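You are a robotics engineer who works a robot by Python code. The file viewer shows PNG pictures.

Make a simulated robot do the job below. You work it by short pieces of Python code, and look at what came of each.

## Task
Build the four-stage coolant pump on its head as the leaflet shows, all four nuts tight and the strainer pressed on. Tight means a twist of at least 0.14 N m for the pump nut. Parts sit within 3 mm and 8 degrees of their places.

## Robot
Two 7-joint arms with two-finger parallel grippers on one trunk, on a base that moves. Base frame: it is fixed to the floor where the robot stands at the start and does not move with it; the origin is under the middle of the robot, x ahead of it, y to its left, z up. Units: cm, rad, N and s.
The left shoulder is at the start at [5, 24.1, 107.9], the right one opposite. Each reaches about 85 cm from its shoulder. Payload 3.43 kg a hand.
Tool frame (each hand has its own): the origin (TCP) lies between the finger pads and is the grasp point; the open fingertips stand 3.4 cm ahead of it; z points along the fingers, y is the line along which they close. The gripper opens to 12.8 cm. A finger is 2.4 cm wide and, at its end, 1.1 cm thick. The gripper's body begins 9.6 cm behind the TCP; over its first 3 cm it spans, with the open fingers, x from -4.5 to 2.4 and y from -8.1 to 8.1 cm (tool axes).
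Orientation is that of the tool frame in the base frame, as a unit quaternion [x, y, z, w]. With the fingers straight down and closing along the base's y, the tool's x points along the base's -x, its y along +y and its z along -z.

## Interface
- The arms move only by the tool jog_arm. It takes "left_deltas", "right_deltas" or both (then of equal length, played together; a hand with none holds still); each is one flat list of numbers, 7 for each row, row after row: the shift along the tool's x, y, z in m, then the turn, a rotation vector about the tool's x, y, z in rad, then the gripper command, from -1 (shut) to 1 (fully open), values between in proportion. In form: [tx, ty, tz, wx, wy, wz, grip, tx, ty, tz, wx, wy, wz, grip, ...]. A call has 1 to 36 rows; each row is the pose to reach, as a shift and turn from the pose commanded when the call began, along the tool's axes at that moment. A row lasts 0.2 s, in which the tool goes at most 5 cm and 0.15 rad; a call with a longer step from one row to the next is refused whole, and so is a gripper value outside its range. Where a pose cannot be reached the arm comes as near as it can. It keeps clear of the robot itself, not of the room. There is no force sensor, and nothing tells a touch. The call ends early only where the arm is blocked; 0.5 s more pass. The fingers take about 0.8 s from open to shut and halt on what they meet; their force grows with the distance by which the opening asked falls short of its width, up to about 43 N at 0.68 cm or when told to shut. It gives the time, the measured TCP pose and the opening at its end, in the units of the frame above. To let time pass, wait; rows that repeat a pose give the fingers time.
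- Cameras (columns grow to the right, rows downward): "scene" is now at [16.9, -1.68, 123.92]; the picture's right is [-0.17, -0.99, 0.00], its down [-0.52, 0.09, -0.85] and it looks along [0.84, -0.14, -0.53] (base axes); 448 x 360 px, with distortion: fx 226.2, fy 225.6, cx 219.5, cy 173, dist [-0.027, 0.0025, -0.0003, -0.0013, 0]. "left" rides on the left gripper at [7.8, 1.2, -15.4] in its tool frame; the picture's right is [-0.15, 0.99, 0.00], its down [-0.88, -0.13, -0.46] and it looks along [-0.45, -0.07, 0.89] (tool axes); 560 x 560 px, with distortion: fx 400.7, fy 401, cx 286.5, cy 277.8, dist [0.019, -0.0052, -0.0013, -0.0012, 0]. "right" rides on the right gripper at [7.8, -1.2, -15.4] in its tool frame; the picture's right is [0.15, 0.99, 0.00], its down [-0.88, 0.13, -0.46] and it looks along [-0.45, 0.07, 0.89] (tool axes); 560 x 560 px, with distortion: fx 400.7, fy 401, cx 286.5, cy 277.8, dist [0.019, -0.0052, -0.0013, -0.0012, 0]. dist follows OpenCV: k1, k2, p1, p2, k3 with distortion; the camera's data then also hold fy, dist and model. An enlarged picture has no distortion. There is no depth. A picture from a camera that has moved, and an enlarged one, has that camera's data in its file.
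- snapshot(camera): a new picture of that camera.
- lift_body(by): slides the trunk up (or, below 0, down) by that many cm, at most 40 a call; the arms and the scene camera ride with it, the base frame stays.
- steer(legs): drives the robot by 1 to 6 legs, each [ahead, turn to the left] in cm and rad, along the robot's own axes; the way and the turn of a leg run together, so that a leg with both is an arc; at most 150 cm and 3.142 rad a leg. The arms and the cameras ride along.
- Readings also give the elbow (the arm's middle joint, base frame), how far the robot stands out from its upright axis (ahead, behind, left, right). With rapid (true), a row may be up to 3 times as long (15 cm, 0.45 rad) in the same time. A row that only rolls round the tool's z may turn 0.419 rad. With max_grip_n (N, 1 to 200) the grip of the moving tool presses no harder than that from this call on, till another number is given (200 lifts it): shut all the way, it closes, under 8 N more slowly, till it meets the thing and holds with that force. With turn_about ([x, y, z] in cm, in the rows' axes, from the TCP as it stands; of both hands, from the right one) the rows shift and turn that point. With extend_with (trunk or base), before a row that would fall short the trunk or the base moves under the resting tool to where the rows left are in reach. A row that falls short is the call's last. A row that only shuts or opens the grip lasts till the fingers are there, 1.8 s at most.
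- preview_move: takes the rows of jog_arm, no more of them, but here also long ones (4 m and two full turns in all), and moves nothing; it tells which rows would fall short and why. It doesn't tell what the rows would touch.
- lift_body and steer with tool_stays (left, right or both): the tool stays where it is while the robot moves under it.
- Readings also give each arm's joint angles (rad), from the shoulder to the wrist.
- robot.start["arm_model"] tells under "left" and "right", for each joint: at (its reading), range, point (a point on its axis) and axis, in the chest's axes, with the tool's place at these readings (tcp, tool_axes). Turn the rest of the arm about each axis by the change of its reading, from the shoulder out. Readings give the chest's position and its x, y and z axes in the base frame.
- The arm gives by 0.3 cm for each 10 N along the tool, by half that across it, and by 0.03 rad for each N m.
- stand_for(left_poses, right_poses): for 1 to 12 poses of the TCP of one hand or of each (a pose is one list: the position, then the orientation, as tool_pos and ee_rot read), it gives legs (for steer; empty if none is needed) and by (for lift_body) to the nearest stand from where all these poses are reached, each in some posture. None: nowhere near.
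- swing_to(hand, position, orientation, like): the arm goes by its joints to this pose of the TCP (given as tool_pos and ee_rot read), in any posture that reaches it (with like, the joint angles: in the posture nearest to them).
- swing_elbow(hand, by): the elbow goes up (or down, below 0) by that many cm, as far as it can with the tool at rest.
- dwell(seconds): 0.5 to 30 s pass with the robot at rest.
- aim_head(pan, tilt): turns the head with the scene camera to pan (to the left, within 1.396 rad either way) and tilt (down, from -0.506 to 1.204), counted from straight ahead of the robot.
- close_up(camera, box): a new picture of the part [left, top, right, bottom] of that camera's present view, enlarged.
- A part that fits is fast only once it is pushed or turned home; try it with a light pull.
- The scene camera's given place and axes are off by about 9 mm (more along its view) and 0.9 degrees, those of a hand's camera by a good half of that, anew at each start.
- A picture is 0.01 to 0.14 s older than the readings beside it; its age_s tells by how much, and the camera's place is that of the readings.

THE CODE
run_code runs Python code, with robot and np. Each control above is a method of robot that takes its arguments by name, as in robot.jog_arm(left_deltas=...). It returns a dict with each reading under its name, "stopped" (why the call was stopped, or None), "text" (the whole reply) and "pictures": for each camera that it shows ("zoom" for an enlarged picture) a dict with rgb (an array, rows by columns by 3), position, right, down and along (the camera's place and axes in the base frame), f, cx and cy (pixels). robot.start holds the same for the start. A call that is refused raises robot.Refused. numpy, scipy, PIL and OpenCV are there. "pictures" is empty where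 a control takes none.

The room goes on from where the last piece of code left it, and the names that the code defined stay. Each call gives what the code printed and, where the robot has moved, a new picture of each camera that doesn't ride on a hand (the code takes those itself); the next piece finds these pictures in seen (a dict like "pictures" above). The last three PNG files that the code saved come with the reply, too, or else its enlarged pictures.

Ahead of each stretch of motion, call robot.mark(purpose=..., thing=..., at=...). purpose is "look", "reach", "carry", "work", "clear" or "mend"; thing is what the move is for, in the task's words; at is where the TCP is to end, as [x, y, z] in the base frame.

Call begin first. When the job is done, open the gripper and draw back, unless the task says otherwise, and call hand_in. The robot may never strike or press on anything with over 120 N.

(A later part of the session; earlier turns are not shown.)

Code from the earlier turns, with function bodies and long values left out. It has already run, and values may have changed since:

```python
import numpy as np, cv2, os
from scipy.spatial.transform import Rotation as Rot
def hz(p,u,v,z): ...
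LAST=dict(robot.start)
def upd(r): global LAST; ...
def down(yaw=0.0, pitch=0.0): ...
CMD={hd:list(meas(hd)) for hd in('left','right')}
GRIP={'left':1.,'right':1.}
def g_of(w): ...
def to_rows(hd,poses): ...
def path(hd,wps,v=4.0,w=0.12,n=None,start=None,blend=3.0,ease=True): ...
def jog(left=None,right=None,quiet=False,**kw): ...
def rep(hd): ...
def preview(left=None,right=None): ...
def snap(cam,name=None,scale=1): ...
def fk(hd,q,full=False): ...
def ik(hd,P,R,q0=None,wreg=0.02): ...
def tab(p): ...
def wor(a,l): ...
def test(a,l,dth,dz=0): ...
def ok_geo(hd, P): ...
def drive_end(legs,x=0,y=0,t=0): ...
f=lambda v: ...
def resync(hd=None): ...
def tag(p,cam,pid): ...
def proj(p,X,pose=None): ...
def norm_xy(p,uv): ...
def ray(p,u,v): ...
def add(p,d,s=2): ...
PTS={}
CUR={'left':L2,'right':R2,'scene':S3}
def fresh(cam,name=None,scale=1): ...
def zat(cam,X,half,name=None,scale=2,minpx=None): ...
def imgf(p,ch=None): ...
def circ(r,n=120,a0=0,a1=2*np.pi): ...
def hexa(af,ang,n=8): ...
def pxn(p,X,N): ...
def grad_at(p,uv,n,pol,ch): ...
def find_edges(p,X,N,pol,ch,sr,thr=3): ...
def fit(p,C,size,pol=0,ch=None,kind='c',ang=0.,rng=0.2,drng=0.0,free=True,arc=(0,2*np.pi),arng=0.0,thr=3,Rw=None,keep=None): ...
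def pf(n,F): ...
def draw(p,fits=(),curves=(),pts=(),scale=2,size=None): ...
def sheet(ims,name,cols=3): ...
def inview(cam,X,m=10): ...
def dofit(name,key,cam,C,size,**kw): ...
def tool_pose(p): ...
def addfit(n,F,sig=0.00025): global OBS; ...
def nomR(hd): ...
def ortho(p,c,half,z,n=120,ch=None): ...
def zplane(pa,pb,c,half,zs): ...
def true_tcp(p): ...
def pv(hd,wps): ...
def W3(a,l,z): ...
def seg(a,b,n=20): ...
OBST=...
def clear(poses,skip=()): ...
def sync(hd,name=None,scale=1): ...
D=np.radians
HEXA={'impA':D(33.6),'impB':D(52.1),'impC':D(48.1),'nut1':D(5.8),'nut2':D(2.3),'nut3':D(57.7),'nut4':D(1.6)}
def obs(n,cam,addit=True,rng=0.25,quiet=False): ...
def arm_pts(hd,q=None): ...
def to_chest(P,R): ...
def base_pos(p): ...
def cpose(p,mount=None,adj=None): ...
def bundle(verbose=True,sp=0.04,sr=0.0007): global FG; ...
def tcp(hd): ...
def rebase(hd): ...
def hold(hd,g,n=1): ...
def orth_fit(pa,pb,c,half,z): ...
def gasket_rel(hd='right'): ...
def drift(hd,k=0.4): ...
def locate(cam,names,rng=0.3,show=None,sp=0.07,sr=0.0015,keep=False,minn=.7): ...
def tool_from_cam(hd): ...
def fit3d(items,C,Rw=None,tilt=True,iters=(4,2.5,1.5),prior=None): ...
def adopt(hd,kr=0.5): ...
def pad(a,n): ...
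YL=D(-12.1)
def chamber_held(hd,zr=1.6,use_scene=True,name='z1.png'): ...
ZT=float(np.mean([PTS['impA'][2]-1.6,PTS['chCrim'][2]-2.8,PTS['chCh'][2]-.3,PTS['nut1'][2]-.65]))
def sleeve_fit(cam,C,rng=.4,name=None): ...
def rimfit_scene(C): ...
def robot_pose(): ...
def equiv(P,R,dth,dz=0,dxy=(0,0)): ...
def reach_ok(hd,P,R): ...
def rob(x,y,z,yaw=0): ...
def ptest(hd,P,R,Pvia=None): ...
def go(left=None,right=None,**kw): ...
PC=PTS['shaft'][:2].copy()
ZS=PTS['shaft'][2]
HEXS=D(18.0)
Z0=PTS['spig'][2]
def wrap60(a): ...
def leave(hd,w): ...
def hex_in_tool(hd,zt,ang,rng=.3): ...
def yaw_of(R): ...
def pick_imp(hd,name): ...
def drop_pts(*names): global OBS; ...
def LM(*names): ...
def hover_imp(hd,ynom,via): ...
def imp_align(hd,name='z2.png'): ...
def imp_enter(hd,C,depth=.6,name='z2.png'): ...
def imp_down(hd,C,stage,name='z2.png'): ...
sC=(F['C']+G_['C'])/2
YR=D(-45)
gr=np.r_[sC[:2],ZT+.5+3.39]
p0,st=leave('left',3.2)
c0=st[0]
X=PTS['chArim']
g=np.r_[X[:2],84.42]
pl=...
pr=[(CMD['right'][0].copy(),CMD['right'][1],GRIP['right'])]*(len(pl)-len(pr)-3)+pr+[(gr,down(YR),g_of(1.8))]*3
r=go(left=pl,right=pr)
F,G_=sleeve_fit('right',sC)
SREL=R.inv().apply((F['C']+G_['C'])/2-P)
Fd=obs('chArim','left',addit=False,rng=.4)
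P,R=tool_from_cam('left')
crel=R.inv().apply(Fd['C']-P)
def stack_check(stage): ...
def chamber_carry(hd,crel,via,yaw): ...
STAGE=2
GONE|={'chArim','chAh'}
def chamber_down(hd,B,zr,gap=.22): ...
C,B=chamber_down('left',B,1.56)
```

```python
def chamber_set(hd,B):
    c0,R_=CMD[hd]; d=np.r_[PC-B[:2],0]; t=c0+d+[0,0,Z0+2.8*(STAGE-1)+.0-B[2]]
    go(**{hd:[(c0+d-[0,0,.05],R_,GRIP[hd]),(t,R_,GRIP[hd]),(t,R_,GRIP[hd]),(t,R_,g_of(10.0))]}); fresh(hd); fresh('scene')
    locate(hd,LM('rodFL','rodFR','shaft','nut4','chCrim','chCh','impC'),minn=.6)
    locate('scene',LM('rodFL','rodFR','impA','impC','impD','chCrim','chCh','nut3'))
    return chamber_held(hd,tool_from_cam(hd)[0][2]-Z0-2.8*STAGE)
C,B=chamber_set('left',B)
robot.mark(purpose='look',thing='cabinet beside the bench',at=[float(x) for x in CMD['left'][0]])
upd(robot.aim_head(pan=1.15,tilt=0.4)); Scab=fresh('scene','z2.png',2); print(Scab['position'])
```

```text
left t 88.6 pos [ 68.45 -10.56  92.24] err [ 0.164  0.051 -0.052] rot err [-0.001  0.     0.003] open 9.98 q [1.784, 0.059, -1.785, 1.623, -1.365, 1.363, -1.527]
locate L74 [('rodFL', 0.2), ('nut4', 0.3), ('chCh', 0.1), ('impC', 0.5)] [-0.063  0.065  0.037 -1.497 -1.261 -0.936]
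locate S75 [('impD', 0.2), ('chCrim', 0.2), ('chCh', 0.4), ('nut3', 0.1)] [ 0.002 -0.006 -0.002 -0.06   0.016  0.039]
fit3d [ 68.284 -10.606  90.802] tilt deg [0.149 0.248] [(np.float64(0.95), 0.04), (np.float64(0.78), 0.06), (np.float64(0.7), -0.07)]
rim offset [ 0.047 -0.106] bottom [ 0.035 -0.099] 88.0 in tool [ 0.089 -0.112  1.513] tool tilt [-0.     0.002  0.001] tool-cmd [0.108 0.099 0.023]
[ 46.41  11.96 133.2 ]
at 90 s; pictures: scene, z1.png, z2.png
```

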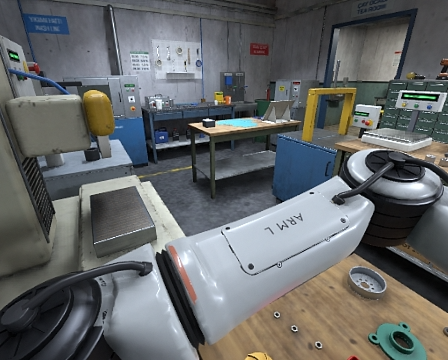

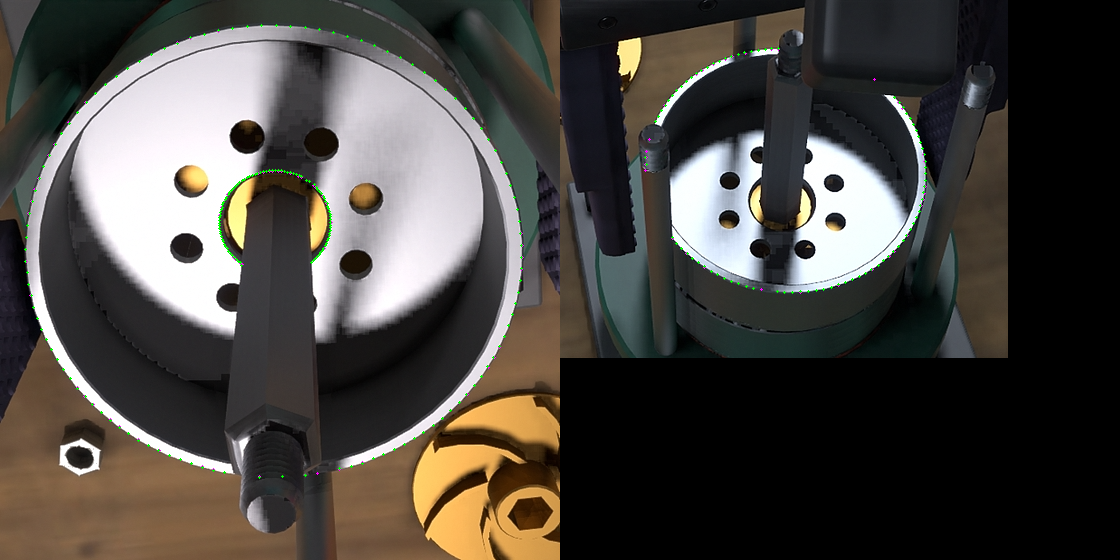

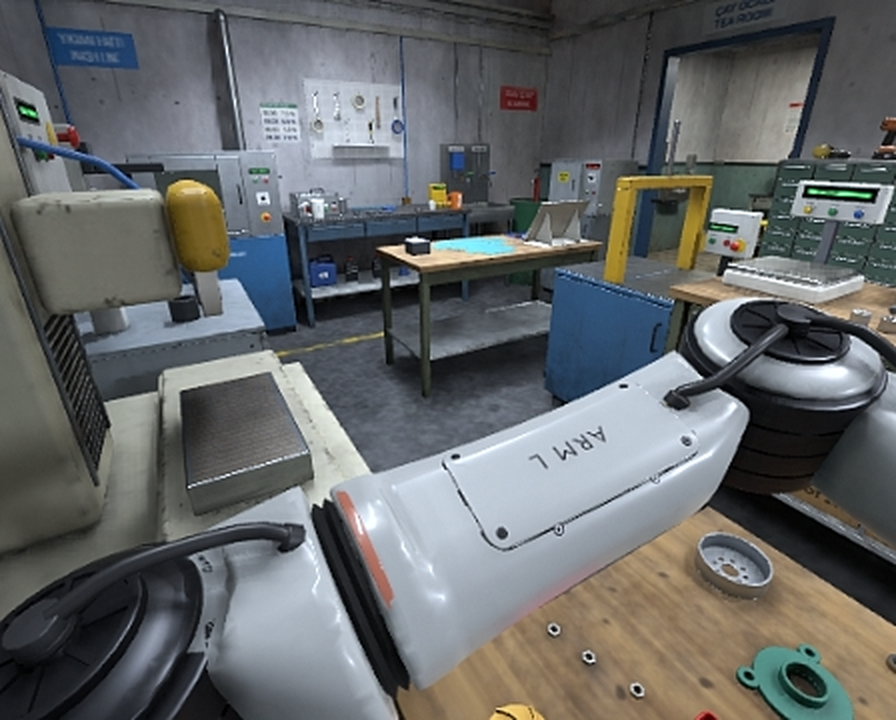

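```python
print('chuck',hz(Scab,190,490,105),hz(Scab,312,452,105),'column',hz(Scab,100,520,97),hz(Scab,108,470,97))
upd(robot.aim_head(pan=-0.12,tilt=0.88))
def hover_slv(hd,yaw,via):
    Rp=down(yaw); hv=np.r_[PC,ZS+.45]-Rp.apply(SREL+[0,0,1.2]); c0=CMD[hd][0]
    return path(hd,[(c0+[0,0,9],)]+via+[(np.r_[hv[:2],104.2],Rp),(hv,)],v=3.6,blend=3)
def slv_align(hd,name='z2.png'):
    locate(hd,LM('rodFL','rodFR','rodB','nut4','chCrim','impC','impD'),minn=.6)
    locate('scene',LM('rodFL','rodFR','rodB','impA','impC','impD','chCrim','nut3'))
    P,R=tool_from_cam(hd); F,G_=sleeve_fit(hd,P+R.apply(SREL),rng=.12); C=(F['C']+G_['C'])/2 if min(F['n'],G_['n'])>.5 else P+R.apply(SREL)
    zs=zat('scene',C,1.5); o,_=cpose(zs); v=(o[:2]-PC)/np.linalg.norm(o[:2]-PC)
    Fs=fit(zs,C-[0,0,.06],1.0,pol=1,rng=.12,thr=1.5,free=False,keep=lambda X:X[:,:2]@v<-.35); pf('scene far rim',Fs)
    print('offset',C[:2]-PC,'scene',Fs['C'][:2]-PC,'in tool',R.inv().apply(C-P),SREL)
    sheet([(np.sqrt(draw(F['p'],[F,G_],scale=1)/255.)*255).astype(np.uint8),draw(zs,[Fs],curves=[circ(1.0,40)[0]+C-[0,0,1.14]],scale=1)],name); return C
adopt('left'); c0,_=CMD['left']; X=PTS['impA']; ypick=YL-wrap60(HEXS-HEXA['impA'])
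pl=path('left',[(np.r_[c0[:2],103.6],None,g_of(10)),(np.r_[X[0],X[1]-8,102],down(ypick),g_of(3.6)),(np.r_[X[:2],95],),(np.r_[X[:2],89],)],v=3.9,blend=2.5)
pr=hover_slv('right',YL,[(np.r_[70.5,-26,104.4],down(D(-28)))])
print(len(pl),len(pr),clear(pl),clear(pr),min(np.linalg.norm(a[0]-b[0]) for a,b in zip(pad(pl,20),pad(pr,20))))
robot.mark(purpose='carry',thing='sleeve',at=[float(PC[0]),float(PC[1]),92.0])
r=go(left=pl,right=pr); print(r['left_elbow'])
for c in CUR: fresh(c)
print(drift('left'),drift('right'))
C=slv_align('right')
```

```text
chuck [ 51.154  54.407 105.   ] [ 62.501  52.276 105.   ] column [43.431 67.02  97.   ] [45.428 76.774 97.   ]
17 15 {'board': (19.24, 'fing-', 0), 'rods': (1.43, 'fing-', 5), 'hood': (6.59, 'body', 16)} {'board': (4.01, 'body', 0), 'rods': (1.37, 'fing-', 14), 'hood': (44.74, 'body', 14)} 31.11110478180791
left t 96.2 pos [68.73 27.38 89.07] err [-0.365 -0.031  0.07 ] rot err [-0.002  0.002 -0.001] open 3.61 q [1.752, 1.478, -1.881, 2.457, -1.66, 1.475, -1.794]
right t 96.2 pos [ 68.44 -10.67 102.04] err [ 0.197 -0.186 -0.086] rot err [-0.004  0.    -0.001] open 1.93 q [2.002, 0.401, -1.728, 1.838, -1.187, 1.491, -1.845]
[58.82, 55.5, 115.91]
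(array([-0.249, -0.027,  0.029]), array([-0.002,  0.002, -0.   ])) (array([ 0.174, -0.096, -0.083]), array([-0.004, -0.   , -0.001]))
locate R78 [('rodFL', 0.1), ('rodFR', 0.3), ('rodB', 0.3), ('nut4', 0.1), ('chCrim', 0.4)] [ 0.047 -0.006 -0.01   0.637  0.664 -1.492]
locate S79 [('rodFL', 0.4), ('rodFR', 0.2), ('impC', 0.2), ('impD', 0.2), ('chCrim', 0.4), ('nut3', 0.2)] [-0.007  0.016  0.001 -0.199  0.112  0.116]
slv o     R78 [ 68.456 -10.633  99.235] size 0.940 ang 0.0 n 0.78 rms 0.44
slv i     R78 [ 68.454 -10.634  99.235] size 0.790 ang 0.0 n 0.82 rms 0.50
scene far rim S79 [ 68.452 -10.644  99.175] size 1.000 ang 0.0 n 0.78 rms 0.27
offset [ 0.219 -0.134] scene [ 0.216 -0.145] in tool [-0.002 -0.017  2.793] [ 0.003 -0.016  2.793]
at 96 s; pictures: scene, z2.png
```

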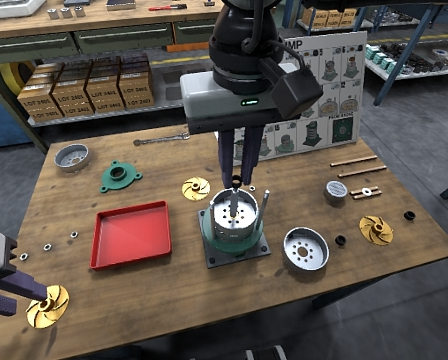

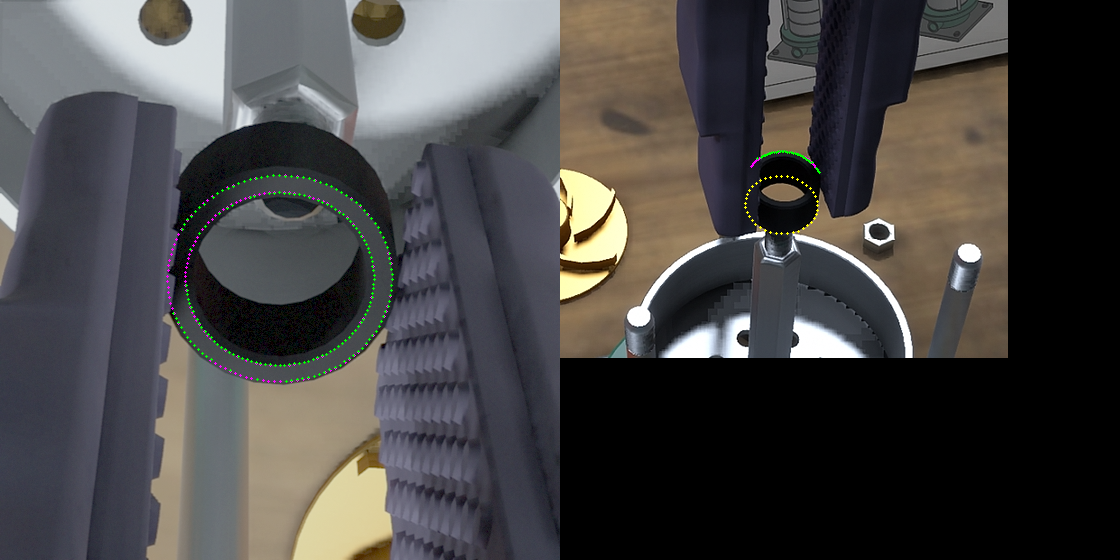

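```python
def slv_enter(hd,C):
    adopt(hd); c0,R_=CMD[hd]; d=np.r_[PC-C[:2],0]; d[:2]+=np.clip(d[:2],-.03,.03); t=c0+d+[0,0,95.5-(C[2]-1.2)]; s=(c0+d+[0,0,-.3],R_,GRIP[hd])
    go(**{hd:[s]+path(hd,[(t,)],v=.75,start=s,ease=False)},minclear=0); fresh(hd); fresh('scene')
    locate(hd,LM('rodFL','rodFR','rodB','shaft','nut4','chCrim','impC'),minn=.6)
    P,R=tool_from_cam(hd); F,G_=sleeve_fit(hd,P+R.apply(SREL),rng=.12); C=(F['C']+G_['C'])/2; rel=R.inv().apply(C-P); print('offset',C[:2]-PC,C[2],rel,P-CMD[hd][0])
    im=(np.sqrt(draw(F['p'],[F,G_],scale=1)/255.)*255).astype(np.uint8)
    return P+R.apply(SREL),np.linalg.norm(rel-SREL)<.05 and max(F['n'],G_['n'])>.45 and abs(P[2]-CMD[hd][0][2])<.2,im
def slv_down(hd,C):
    adopt(hd); c0,R_=CMD[hd]; d=np.r_[(PC-C[:2]),0]; t=c0+d+[0,0,Z0+2.8*(STAGE-1)-.02-(C[2]-1.2)]
    go(**{hd:path(hd,[(t+[0,0,.5],)],v=2.0)+[(t+[0,0,.22],R_,GRIP[hd]),(t,R_,GRIP[hd])]},minclear=0); fresh(hd); fresh('scene')
    locate(hd,LM('rodFL','rodFR','shaft','chCrim','chCh','impC','nut4'),minn=.7)
    P,R=tool_from_cam(hd); C=P+R.apply(SREL); print('top by tool',C,'want',Z0+2.8*(STAGE-1)+1.2,P-CMD[hd][0])
    z=zat(hd,C,1.5); zc=zat(hd,np.r_[PC,Z0+2.8*STAGE-1],5.1); Fr=fit(zc,np.r_[PC,Z0+2.8*STAGE+.02],4.475,pol=-1,rng=.3); pf('rim',Fr)
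    return [(np.sqrt(draw(z,curves=[circ(.94,40)[0]+C],scale=1)/255.)*255).astype(np.uint8),draw(zc,[Fr],scale=1)]
C,ok,im=slv_enter('right',C); ims=[im]
if ok: ims+=slv_down('right',C)
sheet(ims,'z1.png')
```

```text
right t 97.4 pos [ 68.04 -10.39  99.68] err [-0.168  0.052  0.187] rot err [-0.002 -0.004 -0.002] open 1.95 q [1.965, 0.401, -1.752, 1.878, -1.236, 1.449, -1.812]
locate R80 [('rodFL', 0.1), ('rodFR', 0.1), ('rodB', 0.2), ('shaft', 0.3), ('nut4', 0.4), ('chCrim', 0.2)] [ 0.049 -0.026 -0.02  -0.2   -1.021 -0.053]
slv o     R80 [ 68.013 -10.425  96.857] size 0.940 ang 0.0 n 0.38 rms 0.48
slv i     R80 [ 67.975 -10.528  96.857] size 0.790 ang 0.0 n 0.28 rms 0.59
offset [-0.242  0.023] 96.85667607227305 [ 0.09  -0.085  2.793] [-0.115  0.042  0.157]
at 97 s; pictures: scene, z1.png
```

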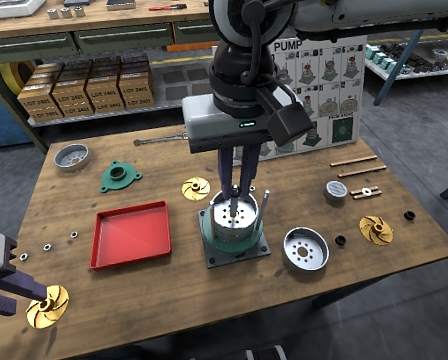

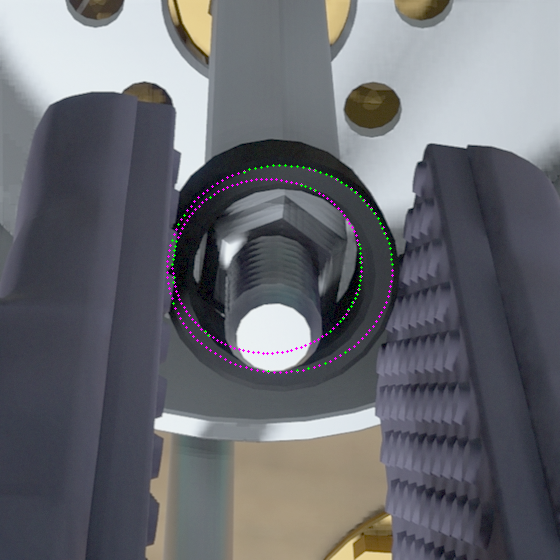

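```python
def slv_pose(hd):
    P,R=tool_from_cam(hd); C=P+R.apply(SREL); z=zat(hd,C,1.5); best=None
    for ty in(-.2,-.1,0,.1,.2):
        w=R.apply([0,ty,0]); C0=C+Rot.from_rotvec(w).apply([0,0,.3])-[0,0,.3]; Rm=Rot.from_rotvec(w); sc=0
        for r_,dz,pol,sel in((.94,0,-1,None),(.79,0,1,None),(1.0,-1.14,1,1)):
            X,N=circ(r_); m=np.ones(len(X),bool) if sel is None else R.inv().apply(X)[:,0]>.4
            uv,n=pxn(z,Rm.apply(X[m]+[0,0,dz])+C0,N[m]); sc+=np.max([np.clip(grad_at(z,uv+s*n,n,pol,None),-3,6).mean() for s in(-1.5,0,1.5)])
        if best is None or sc>best[0]: best=(sc,C0,w)
    Cc,tl,o=fit3d([(z,.94,0,-1,None),(z,.79,0,1,None),(z,1.0,-1.14,1,None,lambda X:R.inv().apply(X)[:,0]>.4)],best[1],Rw=best[2],iters=(5,3,2),prior=(C[2],.02))
    return Cc,tl,(np.sqrt(draw(z,o,scale=1)/255.)*255).astype(np.uint8)
Cc,tl,im0=slv_pose('right'); print(Cc[:2]-PC)
robot.mark(purpose='mend',thing='sleeve',at=[float(PC[0]),float(PC[1]),99.6])
P,R=tool_from_cam('right'); d=np.r_[PC-(P+R.apply(SREL))[:2],0]; print(d); c0,R_=CMD['right']
go(right=[(c0+d+[0,0,.1],R_,GRIP['right'])]*2,minclear=0); fresh('right'); fresh('scene')
locate('right',LM('rodFL','rodFR','rodB','shaft','nut4','chCrim','impC'),minn=.6); P,R=tool_from_cam('right'); print('tool',P,P-CMD['right'][0],'axis offset',(P+R.apply(SREL))[:2]-PC)
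Cc,tl,im=slv_pose('right'); print(Cc[:2]-PC); sheet([im0,im,draw(zat('scene',Cc,1.5),scale=1)],'z1.png')
```

```text
fit3d [ 68.082 -10.416  96.823] tilt deg [ -3.416 -12.326] [(np.float64(0.64), -0.02), (np.float64(0.66), 0.17), (np.float64(0.91), 0.03)]
[-0.154  0.083]
[ 0.142 -0.072  0.   ]
right t 98.0 pos [ 68.08 -10.42  99.65] err [-0.271  0.095  0.057] rot err [-0.002  0.    -0.   ] open 1.93 q [1.962, 0.401, -1.752, 1.871, -1.232, 1.45, -1.819]
locate R82 [('rodFL', 0.2), ('rodFR', 0.1), ('rodB', 0.2), ('shaft', 0.2), ('nut4', 0.1), ('chCrim', 0.4)] [ 0.024 -0.009 -0.061  1.165 -0.168 -0.699]
tool [ 68.121 -10.426  99.606] [-0.23   0.088  0.013] axis offset [-0.126  0.048]
fit3d [ 68.095 -10.439  96.786] tilt deg [ -3.487 -12.656] [(np.float64(0.62), -0.05), (np.float64(0.69), 0.15), (np.float64(0.91), 0.03)]
[-0.141  0.06 ]
at 98 s; pictures: scene, z1.png
```

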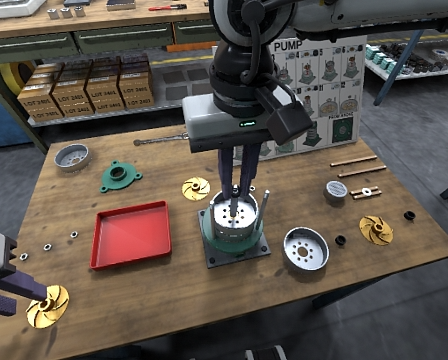

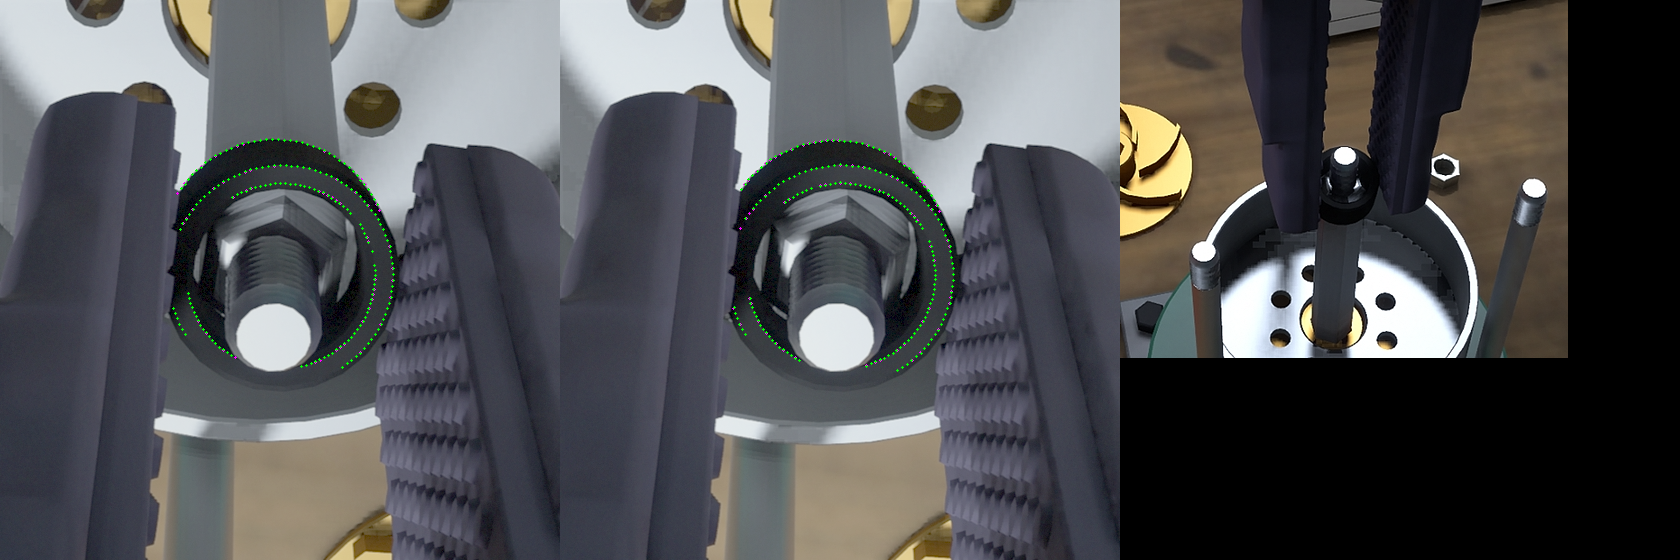

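```python
P,R=tool_from_cam('right'); d=np.r_[PC-(P+R.apply(SREL))[:2],0]*1.15; c0,R_=CMD['right']
go(right=[(c0+d,R_,GRIP['right'])]*2,minclear=0); fresh('right'); fresh('scene')
locate('right',LM('rodFL','rodFR','rodB','shaft','nut4','chCrim','impC'),minn=.6); P,R=tool_from_cam('right'); print('tool',P,P-CMD['right'][0],'axis offset',(P+R.apply(SREL))[:2]-PC)
Cc,tl,im=slv_pose('right'); print(Cc[:2]-PC); sheet([im,draw(zat('scene',Cc,1.5),scale=1)],'z1.png')
```

```text
right t 98.4 pos [ 68.25 -10.56  99.74] err [-0.245  0.01   0.147] rot err [-0.001  0.002 -0.002] open 1.94 q [1.96, 0.4, -1.752, 1.864, -1.23, 1.454, -1.824]
locate R84 [('rodFL', 0.2), ('rodFR', 0.4), ('rodB', 0.1), ('shaft', 0.1), ('nut4', 0.7), ('chCrim', 0.1)] [ 0.005  0.08  -0.044 -0.852 -2.203 -0.155]
tool [ 68.233 -10.45   99.631] [-0.262  0.12   0.038] axis offset [-0.024  0.026]
fit3d [ 68.221 -10.466  96.791] tilt deg [-2.346 -6.979] [(np.float64(0.66), -0.07), (np.float64(0.86), 0.16), (np.float64(1.0), 0.05)]
[-0.015  0.033]
at 98 s; pictures: scene, z1.png
```

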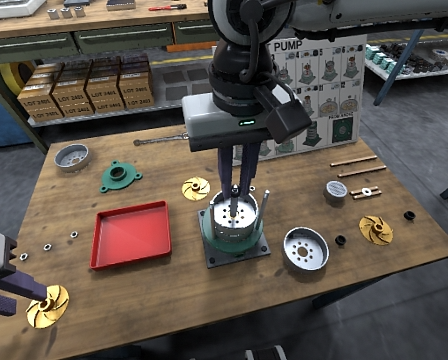

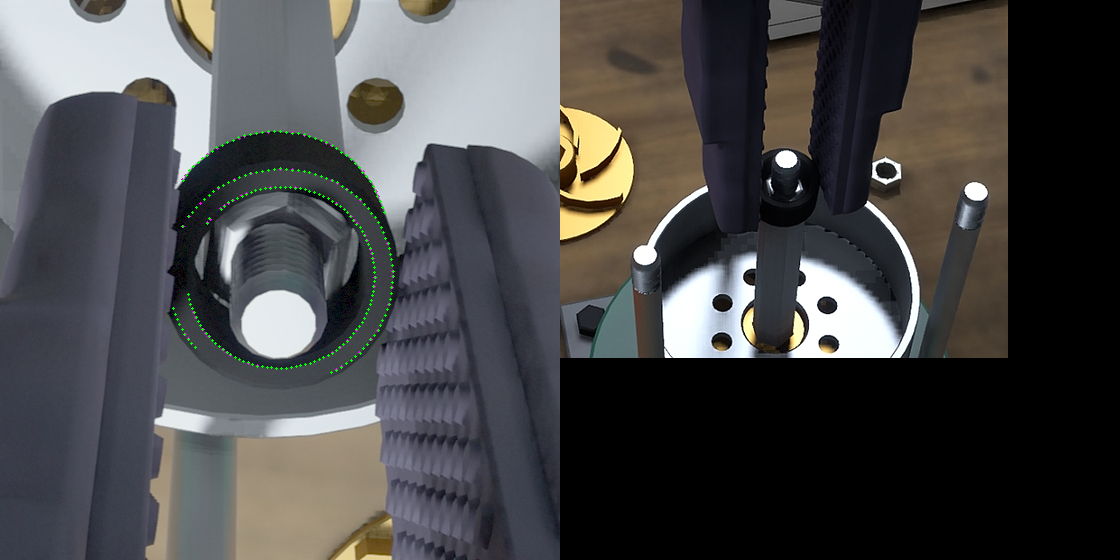

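```python
robot.mark(purpose='carry',thing='sleeve',at=[float(PC[0]),float(PC[1]),92.0])
c0,R_=CMD['right']; t=c0+[-.03,0,-1.2]
go(right=path('right',[(t,)],v=.4,ease=False),minclear=0); fresh('right'); fresh('scene')
locate('right',LM('rodFL','rodFR','rodB','shaft','nut4','chCrim','impC'),minn=.6); P,R=tool_from_cam('right'); print('tool',P,P-CMD['right'][0],'axis offset',(P+R.apply(SREL))[:2]-PC)
Cc,tl,im=slv_pose('right'); print(Cc[:2]-PC,R.inv().apply(Cc-P)); sheet([im,draw(zat('scene',Cc,1.5),scale=1)],'z1.png')
```

```text
right t 99.6 pos [ 68.3  -10.41  98.42] err [-0.165  0.16   0.027] rot err [-0.002  0.    -0.   ] open 1.95 q [1.943, 0.398, -1.766, 1.876, -1.258, 1.433, -1.813]
locate R86 [('rodFL', 0.2), ('rodFR', 0.1), ('rodB', 0.2), ('shaft', 0.2), ('nut4', 0.3), ('chCrim', 0.3)] [-0.02  -0.05  -0.011  0.204 -0.574 -1.026]
tool [ 68.282 -10.445  98.479] [-0.183  0.125  0.086] axis offset [0.037 0.027]
fit3d [ 68.297 -10.469  95.653] tilt deg [-1.396 -1.848] [(np.float64(0.51), -0.01), (np.float64(0.51), 0.15), (np.float64(1.0), 0.03)]
[0.061 0.03 ] [-0.02  -0.008  2.826]
at 100 s; pictures: scene, z1.png
```

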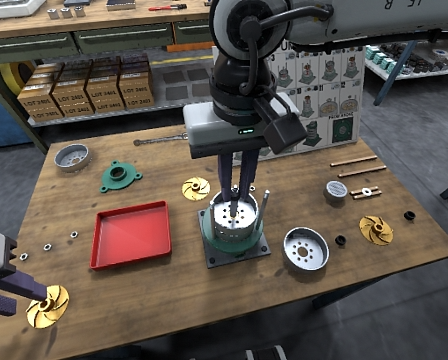

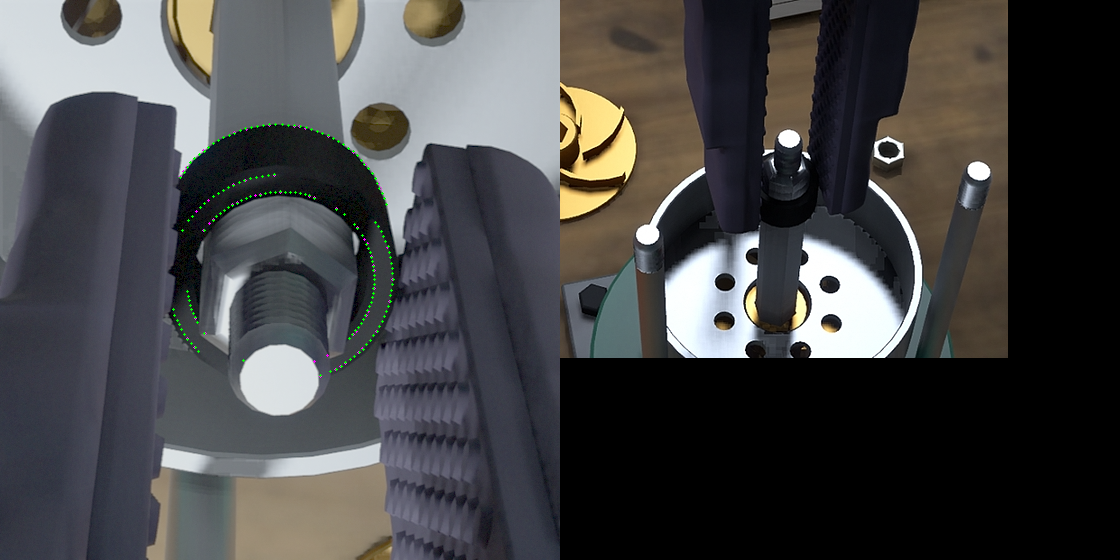

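```python
ims=slv_down('right',P+R.apply(SREL)); sheet(ims,'z1.png')
for hd,qs in(('right',[[1.747,0.848,-1.967,1.456,-1.421,1.33,-2.101],[1.674,0.852,-1.981,1.457,-1.464,1.246,-2.093]]),('left',[[2.021,0.276,-2.175,2.154,-1.421,0.958,-1.84],[1.957,0.241,-2.227,2.121,-1.503,0.915,-1.806]])):
    for q in qs: print(hd,arm_pts(hd,q)[[3,5],2])
print(LAST['left_elbow'],LAST['chest position'])
```

```text
right t 101.1 pos [ 68.25 -10.52  92.13] err [ 0.005 -0.048  0.178] rot err [-0.001 -0.002 -0.002] open 1.92 q [1.845, 0.382, -1.859, 1.897, -1.384, 1.325, -1.778]
locate R88 [('rodFL', 0.1), ('chCh', 0.2), ('nut4', 0.5)] [ 0.045 -0.04   0.021 -0.078 -1.117  0.083]
top by tool [ 68.318 -10.51   89.341] want 89.179358370556 [ 0.079 -0.011  0.181]
rim       R88 [ 68.291 -10.595  90.799] size 4.472 ang 0.0 n 0.7 rms 0.22
right [118.48  111.481]
right [116.854 107.612]
left [127.571 110.525]
left [125.772 107.502]
[58.49, 55.49, 115.44] [32.81, 6.16, 115.4]
at 101 s; pictures: scene, z1.png
```

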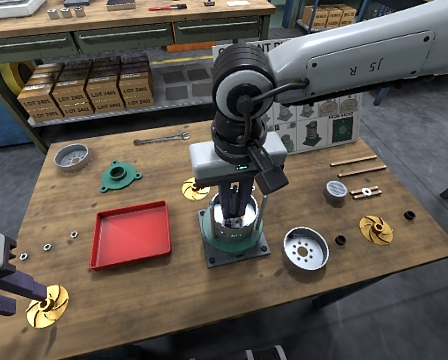

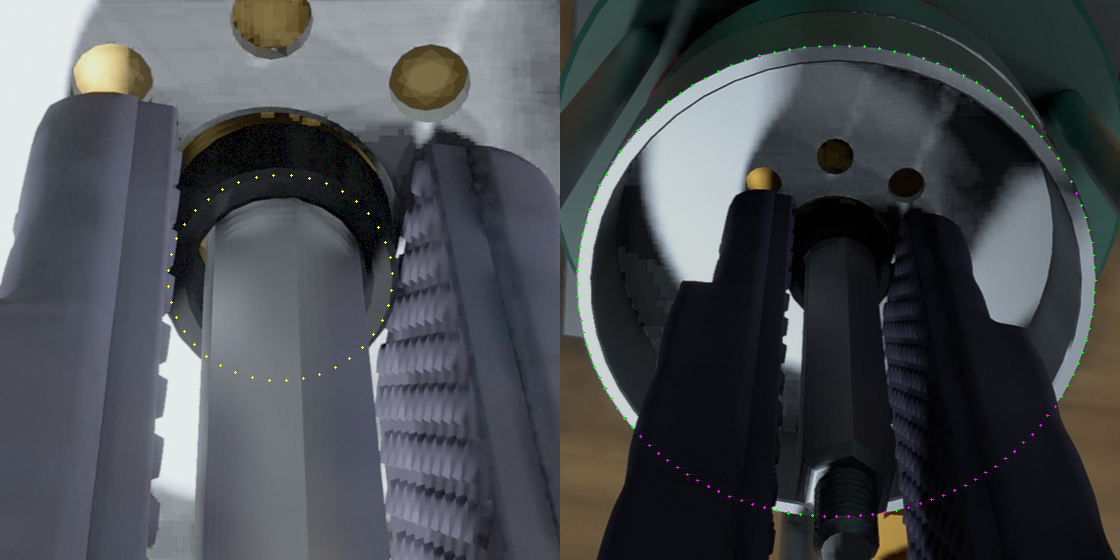

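```python
c0,R_=CMD['right']; go(right=[(c0-[0,0,.2],R_,GRIP['right'])]*2,minclear=0); fresh('right')
locate('right',LM('rodFL','rodFR','shaft','chCrim','chCh','impC','nut4'),minn=.7); P,R=tool_from_cam('right'); C=P+R.apply(SREL); print('top by tool',C,P-CMD['right'][0])
im1=draw(zat('right',C,1.5),curves=[circ(.94,40)[0]+C],scale=1)
robot.mark(purpose='clear',thing='sleeve',at=[float(PC[0]),float(PC[1]),103.6])
go(right=hold('right',g_of(3.0),2),minclear=0); fresh('right')
locate('right',LM('rodFL','rodFR','shaft','chCrim','chCh','impC','nut4'),minn=.7); C=np.r_[PC,Z0+2.8+1.22]
im2=draw(zat('right',C,1.5),curves=[circ(.94,40)[0]+C],scale=1); sheet([(np.sqrt(i/255.)*255).astype(np.uint8) for i in(im1,im2)],'z1.png')
robot.mark(purpose='reach',thing='impeller',at=[69.1,27.4,84.3])
r=upd(robot.swing_elbow(hand='left',by=5)); print(r['left_elbow'],r['left_joint angles'],r['left_tool_pos'],r['stopped'],r['text'][-200:])
```

```text
right t 101.7 pos [ 68.3  -10.51  92.05] err [ 0.055 -0.038  0.298] rot err [-0.001 -0.004 -0.002] open 1.95 q [1.843, 0.38, -1.861, 1.899, -1.389, 1.323, -1.775]
locate R90 [('rodFL', 0.1), ('chCh', 0.1), ('nut4', 0.0)] [ 0.015  0.034 -0.069  0.253 -0.799  0.672]
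top by tool [ 68.302 -10.512  89.21 ] [ 0.06  -0.009  0.25 ]
right t 102.7 pos [ 68.35 -10.35  91.85] err [0.105 0.122 0.098] rot err [ 0.001 -0.     0.   ] open 2.97 q [1.838, 0.379, -1.862, 1.895, -1.389, 1.318, -1.777]
locate R91 [('rodFL', 0.0), ('chCh', 0.3), ('nut4', 0.6)] [ 0.009 -0.03  -0.052 -0.212 -0.23  -1.701]
[58.8, 54.99, 118.29] [2.232, 1.44, -2.416, 2.454, -1.665, 1.388, -1.785] [68.74, 27.42, 89.09] None 02]
stands out: [43.5, 28.0, 61.2, 39.9]
chest position: [32.84, 6.23, 116.22]
chest axes: [[0.9537, -0.3007, -0.0001], [0.3007, 0.9537, -0.0002], [0.0001, 0.0002, 1.0]]
head pan, tilt: [-0.122, 0.88]
at 104 s; pictures: scene, z1.png
```

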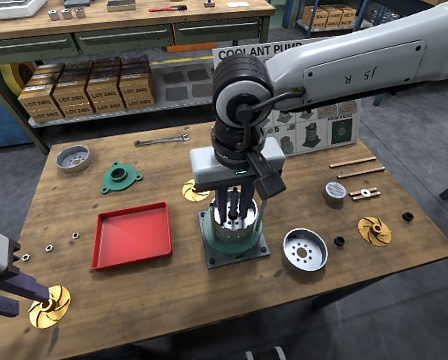

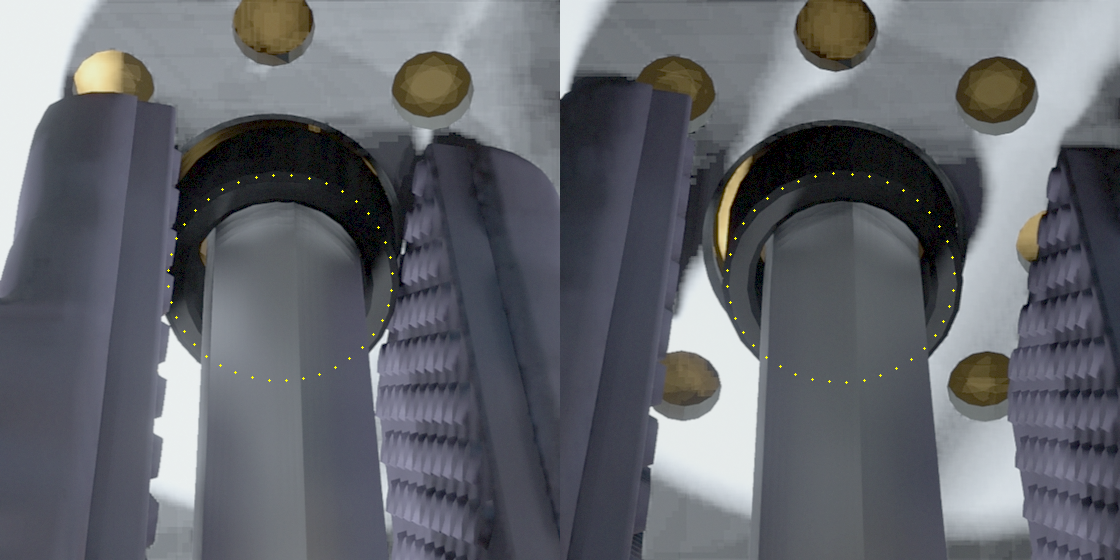

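```python
fresh('left'); drift('left',.5)
F=obs('impA','left',addit=False,rng=.4); P,R=tool_from_cam('left'); X=F['C']; CMD['left'][0]=(P+CMD['left'][0])/2
adopt('right'); c0,_=CMD['right']; Xc=PTS['chCrim']; YC=D(-72.1); g=np.r_[Xc[:2],84.42]
pr=path('right',[(np.r_[c0[:2],103.4],None,g_of(3.0)),(np.r_[Xc[:2],103.4],down(YC),g_of(10.6)),(g,)],v=3.6,w=.14,blend=2.2)
gl=np.r_[X[:2],ZT+.9+3.39]; pl=path('left',[(np.r_[X[:2],87],down(ypick)),(gl,)],v=1.5)
pl=hold('left',GRIP['left'],len(pr)-len(pl))+pl
print(len(pr),clear(pr),clear(pl))
r=go(left=pl,right=pr); print(r['left_elbow'],r['right_elbow'])
for c in CUR: fresh(c)
print(drift('left'),drift('right'))
IREL,IANG=pick_imp('left','impA'); GONE.add('impA')
Fd=obs('chCrim','right',addit=False,rng=.4); P,R=tool_from_cam('right'); crel=R.inv().apply(Fd['C']-P); print('chamber in tool',crel)
robot.mark(purpose='carry',thing='impeller',at=[float(PC[0]),float(PC[1]),93.4])
pl=hover_imp('left',YL,[(np.r_[68.8,10,104.6],down(D(-8)))]); print(len(pl),clear(pl))
print('hands apart',np.linalg.norm(pl[-1][0]-CMD['right'][0])); preview(left=pl)
sheet([draw(Fd['p'],[Fd],scale=1)],'z1.png')
```

```text
impA      L92 [69.106 27.314 81.658] size 1.268 ang 33.8 n 1.0 rms 0.09
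18 {'board': (19.14, 'fing-', 0), 'rods': (1.32, 'fing-', 0), 'hood': (43.93, 'body', 0)} {'board': (40.51, 'body', 17), 'rods': (24.65, 'body', 17), 'hood': (6.55, 'body', 0)}
left t 108.3 pos [69.17 27.13 84.35] err [ 0.064 -0.184  0.045] rot err [-0.002 -0.    -0.001] open 3.61 q [1.915, 1.401, -2.286, 2.409, -1.819, 1.276, -1.751]
right t 108.3 pos [ 57.55 -22.21  84.45] err [-0.208 -0.053  0.03 ] rot err [0.004 0.002 0.007] open 10.55 q [1.805, 0.862, -2.15, 2.292, -1.721, 1.169, -0.78]
[60.48, 54.58, 117.13] [43.57, -45.99, 119.88]
(array([ 0.029, -0.105,  0.006]), array([-0.001,  0.001, -0.001])) (array([-0.22 ,  0.007, -0.013]), array([0.004, 0.003, 0.007]))
left t 109.6 pos [69.08 27.44 84.29] err [ 0.062  0.04  -0.017] rot err [ 0.002 -0.002  0.001] open 2.16 q [1.913, 1.405, -2.288, 2.416, -1.827, 1.281, -1.745]
held      L96 [69.079 27.439 81.658] size 1.259 ang 33.8 n 0.98 rms 0.14
rel [-0.022  0.006  2.631] 30.20248540638999
chCrim    R94 [ 57.586 -22.124  82.817] size 4.464 ang 0.0 n 0.92 rms 0.29
chamber in tool [0.013 0.06  1.598]
16 {'board': (21.72, 'fing-', 15), 'rods': (1.6, 'fing-', 15), 'hood': (6.59, 'body', 0)}
hands apart 23.842355128536
every row is in reach
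at 110 s; pictures: scene, z1.png
```

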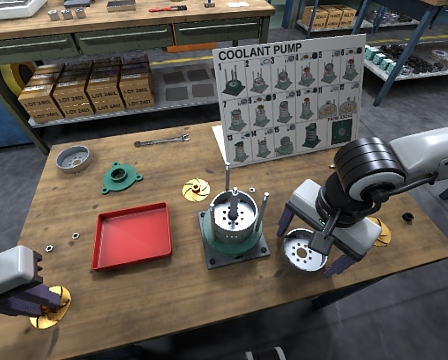

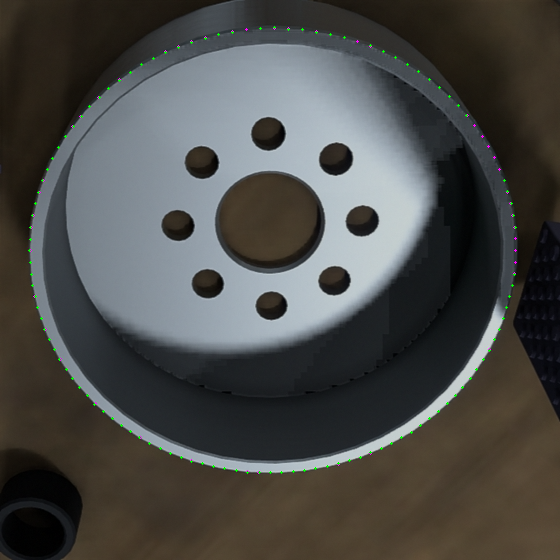

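```python
def hover_imp(hd,ynom,via,gap=.4):
    y=ynom+wrap60(HEXS-IANG-ynom); Rp=down(y); hv=np.r_[PC,ZS+gap]-Rp.apply(IREL+[0,0,1.63]); c0=CMD[hd][0]
    return path(hd,[(c0+[0,0,7],)]+via+[(np.r_[hv[:2],105.0],Rp),(hv,)],v=3.6,blend=1.6)
pl=hover_imp('left',YL,[(np.r_[68.8,10,105],down(D(-8)))])
t=robot.preview_move(left_deltas=to_rows('left',pl+[(pl[-1][0]-[0,0,z],pl[-1][1],pl[-1][2]) for z in(3,6,9.2)]))['text']; print(t)
pr=None
if not t.startswith('every'):
    c0,R_=CMD['right']; t0=c0+R_.apply([0,crel[1],0]); pr=[(t0,R_,g_of(8.6))]*4+path('right',[(t0+[0,0,4],),(t0+[-1,-7,9],)],v=2,start=(t0,R_,g_of(8.6))); GONE|={'chCrim','chCh'}
r=go(left=pl,right=pr); fresh('left'); fresh('scene'); print(drift('left'))
F,X=imp_align('left')
```

```text
every row is in reach
left t 113.5 pos [ 68.33 -10.62 102.08] err [ 0.117 -0.12  -0.264] rot err [0.002 0.002 0.005] open 2.16 q [1.969, 0.066, -1.71, 1.574, -1.171, 1.468, -1.587]
(array([ 0.155, -0.09 , -0.263]), array([0.002, 0.002, 0.004]))
locate L97 [('rodFL', 0.2), ('rodFR', 0.3), ('rodB', 0.3)] [-0.016  0.061  0.041  0.216  0.091  1.353]
locate S98 [('rodFL', 0.4), ('rodFR', 0.1), ('impC', 0.5), ('chCrim', 0.5), ('nut3', 0.3)] [-0.004  0.017  0.005 -0.491  0.105 -0.008]
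hand      L97 [ 68.367 -10.515  99.49 ] size 1.257 ang 18.3 n 1.0 rms 0.11
rel [-0.024  0.008  2.63 ] was [-0.022  0.006  2.631] ang 30.24749679280449 30.20248540638999
scene     S98 [ 68.357 -10.49   99.49 ] size 1.249 ang 18.4 n 1.0 rms 0.15
stereo [ 68.404 -10.523  99.413] [0.01, 0.01] offset hand [ 0.131 -0.016] stereo [ 0.167 -0.024] angle 0.26699752292947765
fit3d [ 68.396 -10.526  99.41 ] tilt deg [-0.3   -0.218] [(np.float64(0.68), -0.03), (np.float64(0.85), 0.02)]
at 113 s; pictures: scene, z2.png
```

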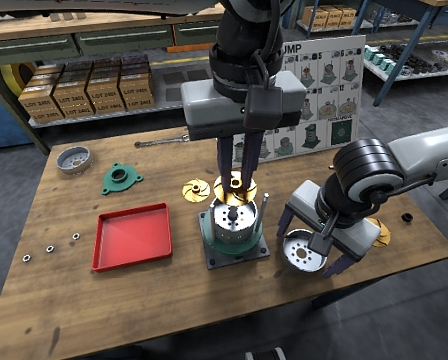

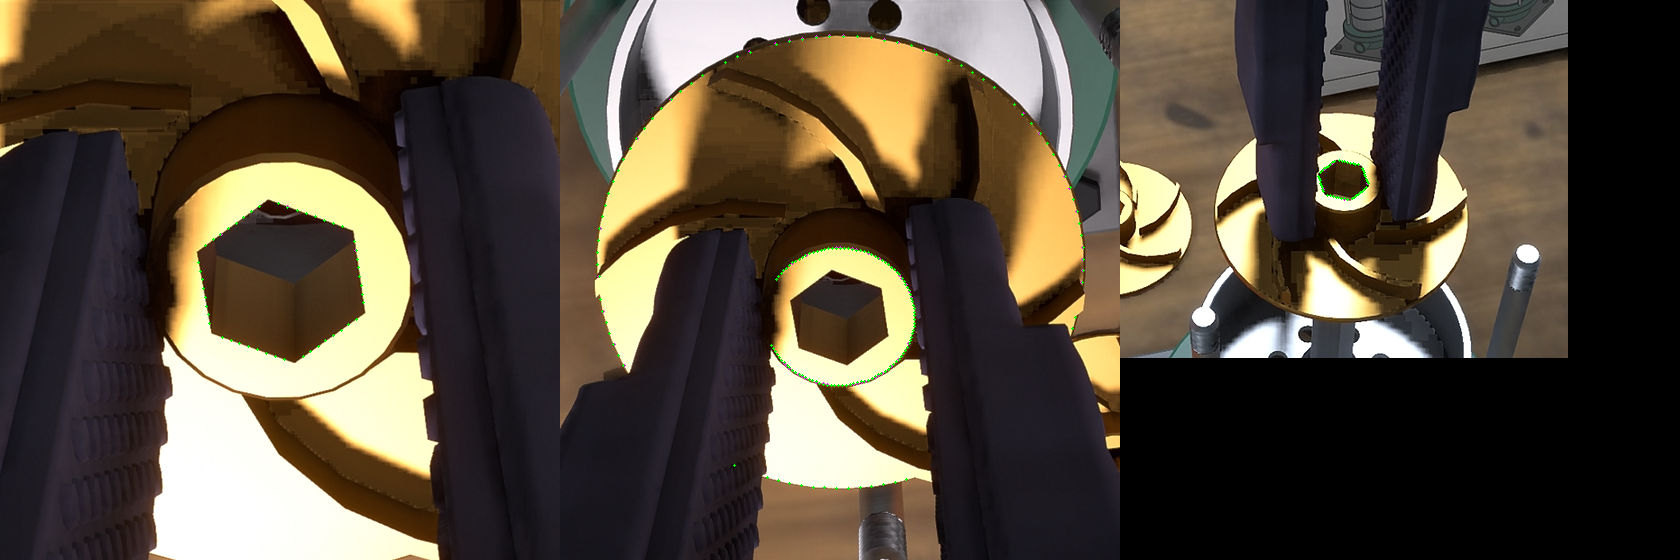

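```python
def imp_step(hd,C,zbottom,name='z2.png',v=.6,extra=(0,0)):
    adopt(hd); c0,R_=CMD[hd]; d=np.r_[PC-C[:2]+extra,0]; t=c0+d+[0,0,zbottom-(C[2]-1.63)]; s=(c0+d+[0,0,-min(.25,(c0[2]-t[2])/3)],R_,GRIP[hd])
    go(**{hd:[s]+path(hd,[(t,)],v=v,start=s,ease=False)},minclear=0); fresh(hd); fresh('scene')
    locate(hd,LM('rodFL','rodFR','rodB','shaft','nut4','chCrim','impC'),minn=.6)
    P,R=tool_from_cam(hd); F,rel,a=hex_in_tool(hd,IREL[2],HEXS,rng=.15); print('rel',rel,IREL,'offset',F['C'][:2]-PC,'bottom',round(F['C'][2]-1.63,2),'tool-cmd',P-CMD[hd][0],'n',F['n'],'ang',np.degrees(wrap60(F['ang']-HEXS)).round(2))
    sheet([draw(F['p'],[F],scale=1),draw(zat('scene',F['C'],1.5),scale=1)],name); return F['C'],np.linalg.norm(rel-IREL)<.04 and abs(P[2]-CMD[hd][0][2])<.22
P,R=tool_from_cam('left'); IREL=R.inv().apply(X-P); print(IREL)
C,ok=imp_step('left',X,96.62)
if ok and np.linalg.norm(C[:2]-PC)<.07:
    C,ok=imp_step('left',C,95.7,v=.4)
    if ok: imp_down('left',C,2)
```

```text
[-0.061  0.007  2.708]
left t 114.4 pos [ 68.15 -10.53 100.96] err [-0.03  -0.031  0.002] rot err [ 0.001  0.001 -0.   ] open 2.16 q [1.974, 0.061, -1.742, 1.587, -1.166, 1.431, -1.583]
locate L99 [('rodFL', 0.5), ('rodFR', 0.4), ('rodB', 0.2), ('shaft', 0.4)] [-0.009 -0.014  0.05  -0.566 -0.047  1.549]
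rel [-0.059  0.002  2.708] [-0.061  0.007  2.708] offset [-0.047 -0.053] bottom 96.68 tool-cmd [-0.044 -0.052  0.065] n 1.0 ang 0.21
at 114 s; pictures: scene, z2.png
```

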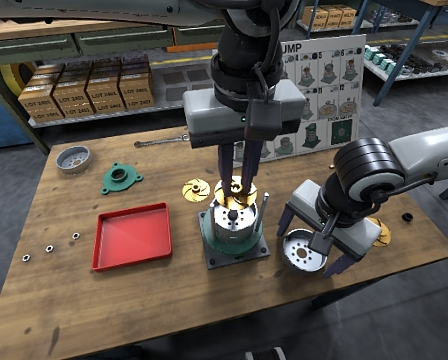

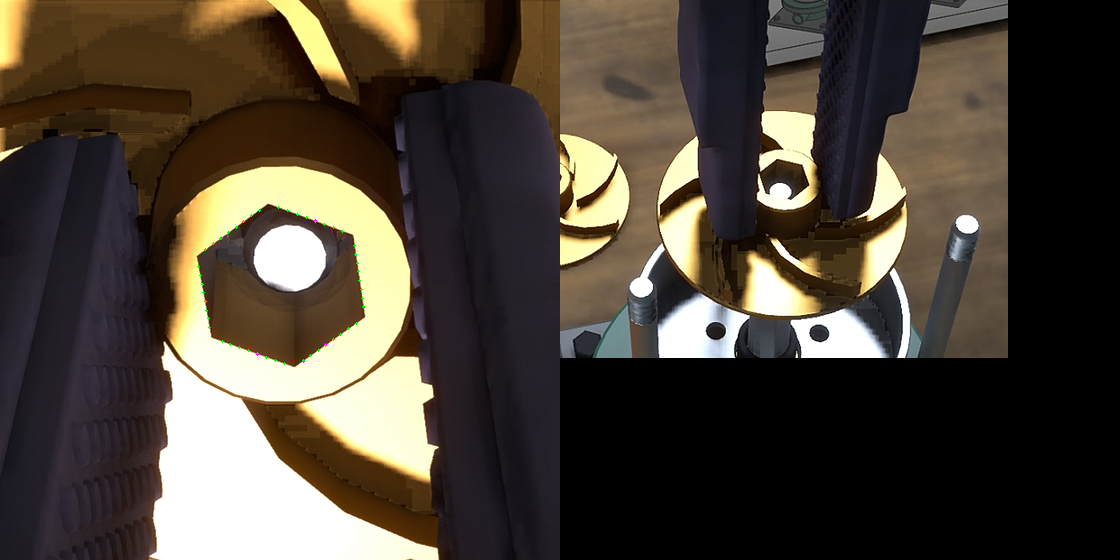

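```python
C,ok=imp_step('left',C,95.7,v=.35,name='z1.png')
if ok: imp_down('left',C,2)
```

```text
left t 115.4 pos [ 68.09 -10.49 100.14] err [-0.093  0.008  0.102] rot err [-0.002 -0.001  0.001] open 2.16 q [1.958, 0.063, -1.754, 1.595, -1.182, 1.415, -1.578]
locate L101 [('rodFL', 0.2), ('rodFR', 0.3), ('rodB', 0.1), ('shaft', 0.3)] [ 0.081  0.036 -0.047  0.384 -0.573 -0.074]
rel [-0.059  0.002  2.708] [-0.061  0.007  2.708] offset [ 0.041 -0.005] bottom 95.75 tool-cmd [0.042 0.001 0.049] n 1.0 ang 0.34
left t 116.9 pos [ 68.32 -10.49  93.56] err [0.136 0.002 0.053] rot err [-0.002  0.     0.001] open 2.16 q [1.854, 0.047, -1.84, 1.628, -1.292, 1.309, -1.539]
locate L103 [('rodFR', 0.3), ('shaft', 0.3), ('chCh', 0.3)] [-0.045  0.029  0.04  -0.976 -0.466  0.636]
fit3d [ 68.25 -10.47  90.88] tilt deg [-0.667 -0.781] [(np.float64(0.57), -0.04), (np.float64(0.52), 0.05)]
rel [-0.04   0.002  2.68 ] was [-0.061  0.007  2.708] tool-cmd [0.034 0.03  0.052] want z 90.779358370556
at 117 s; pictures: scene, z1.png, z2.png
```

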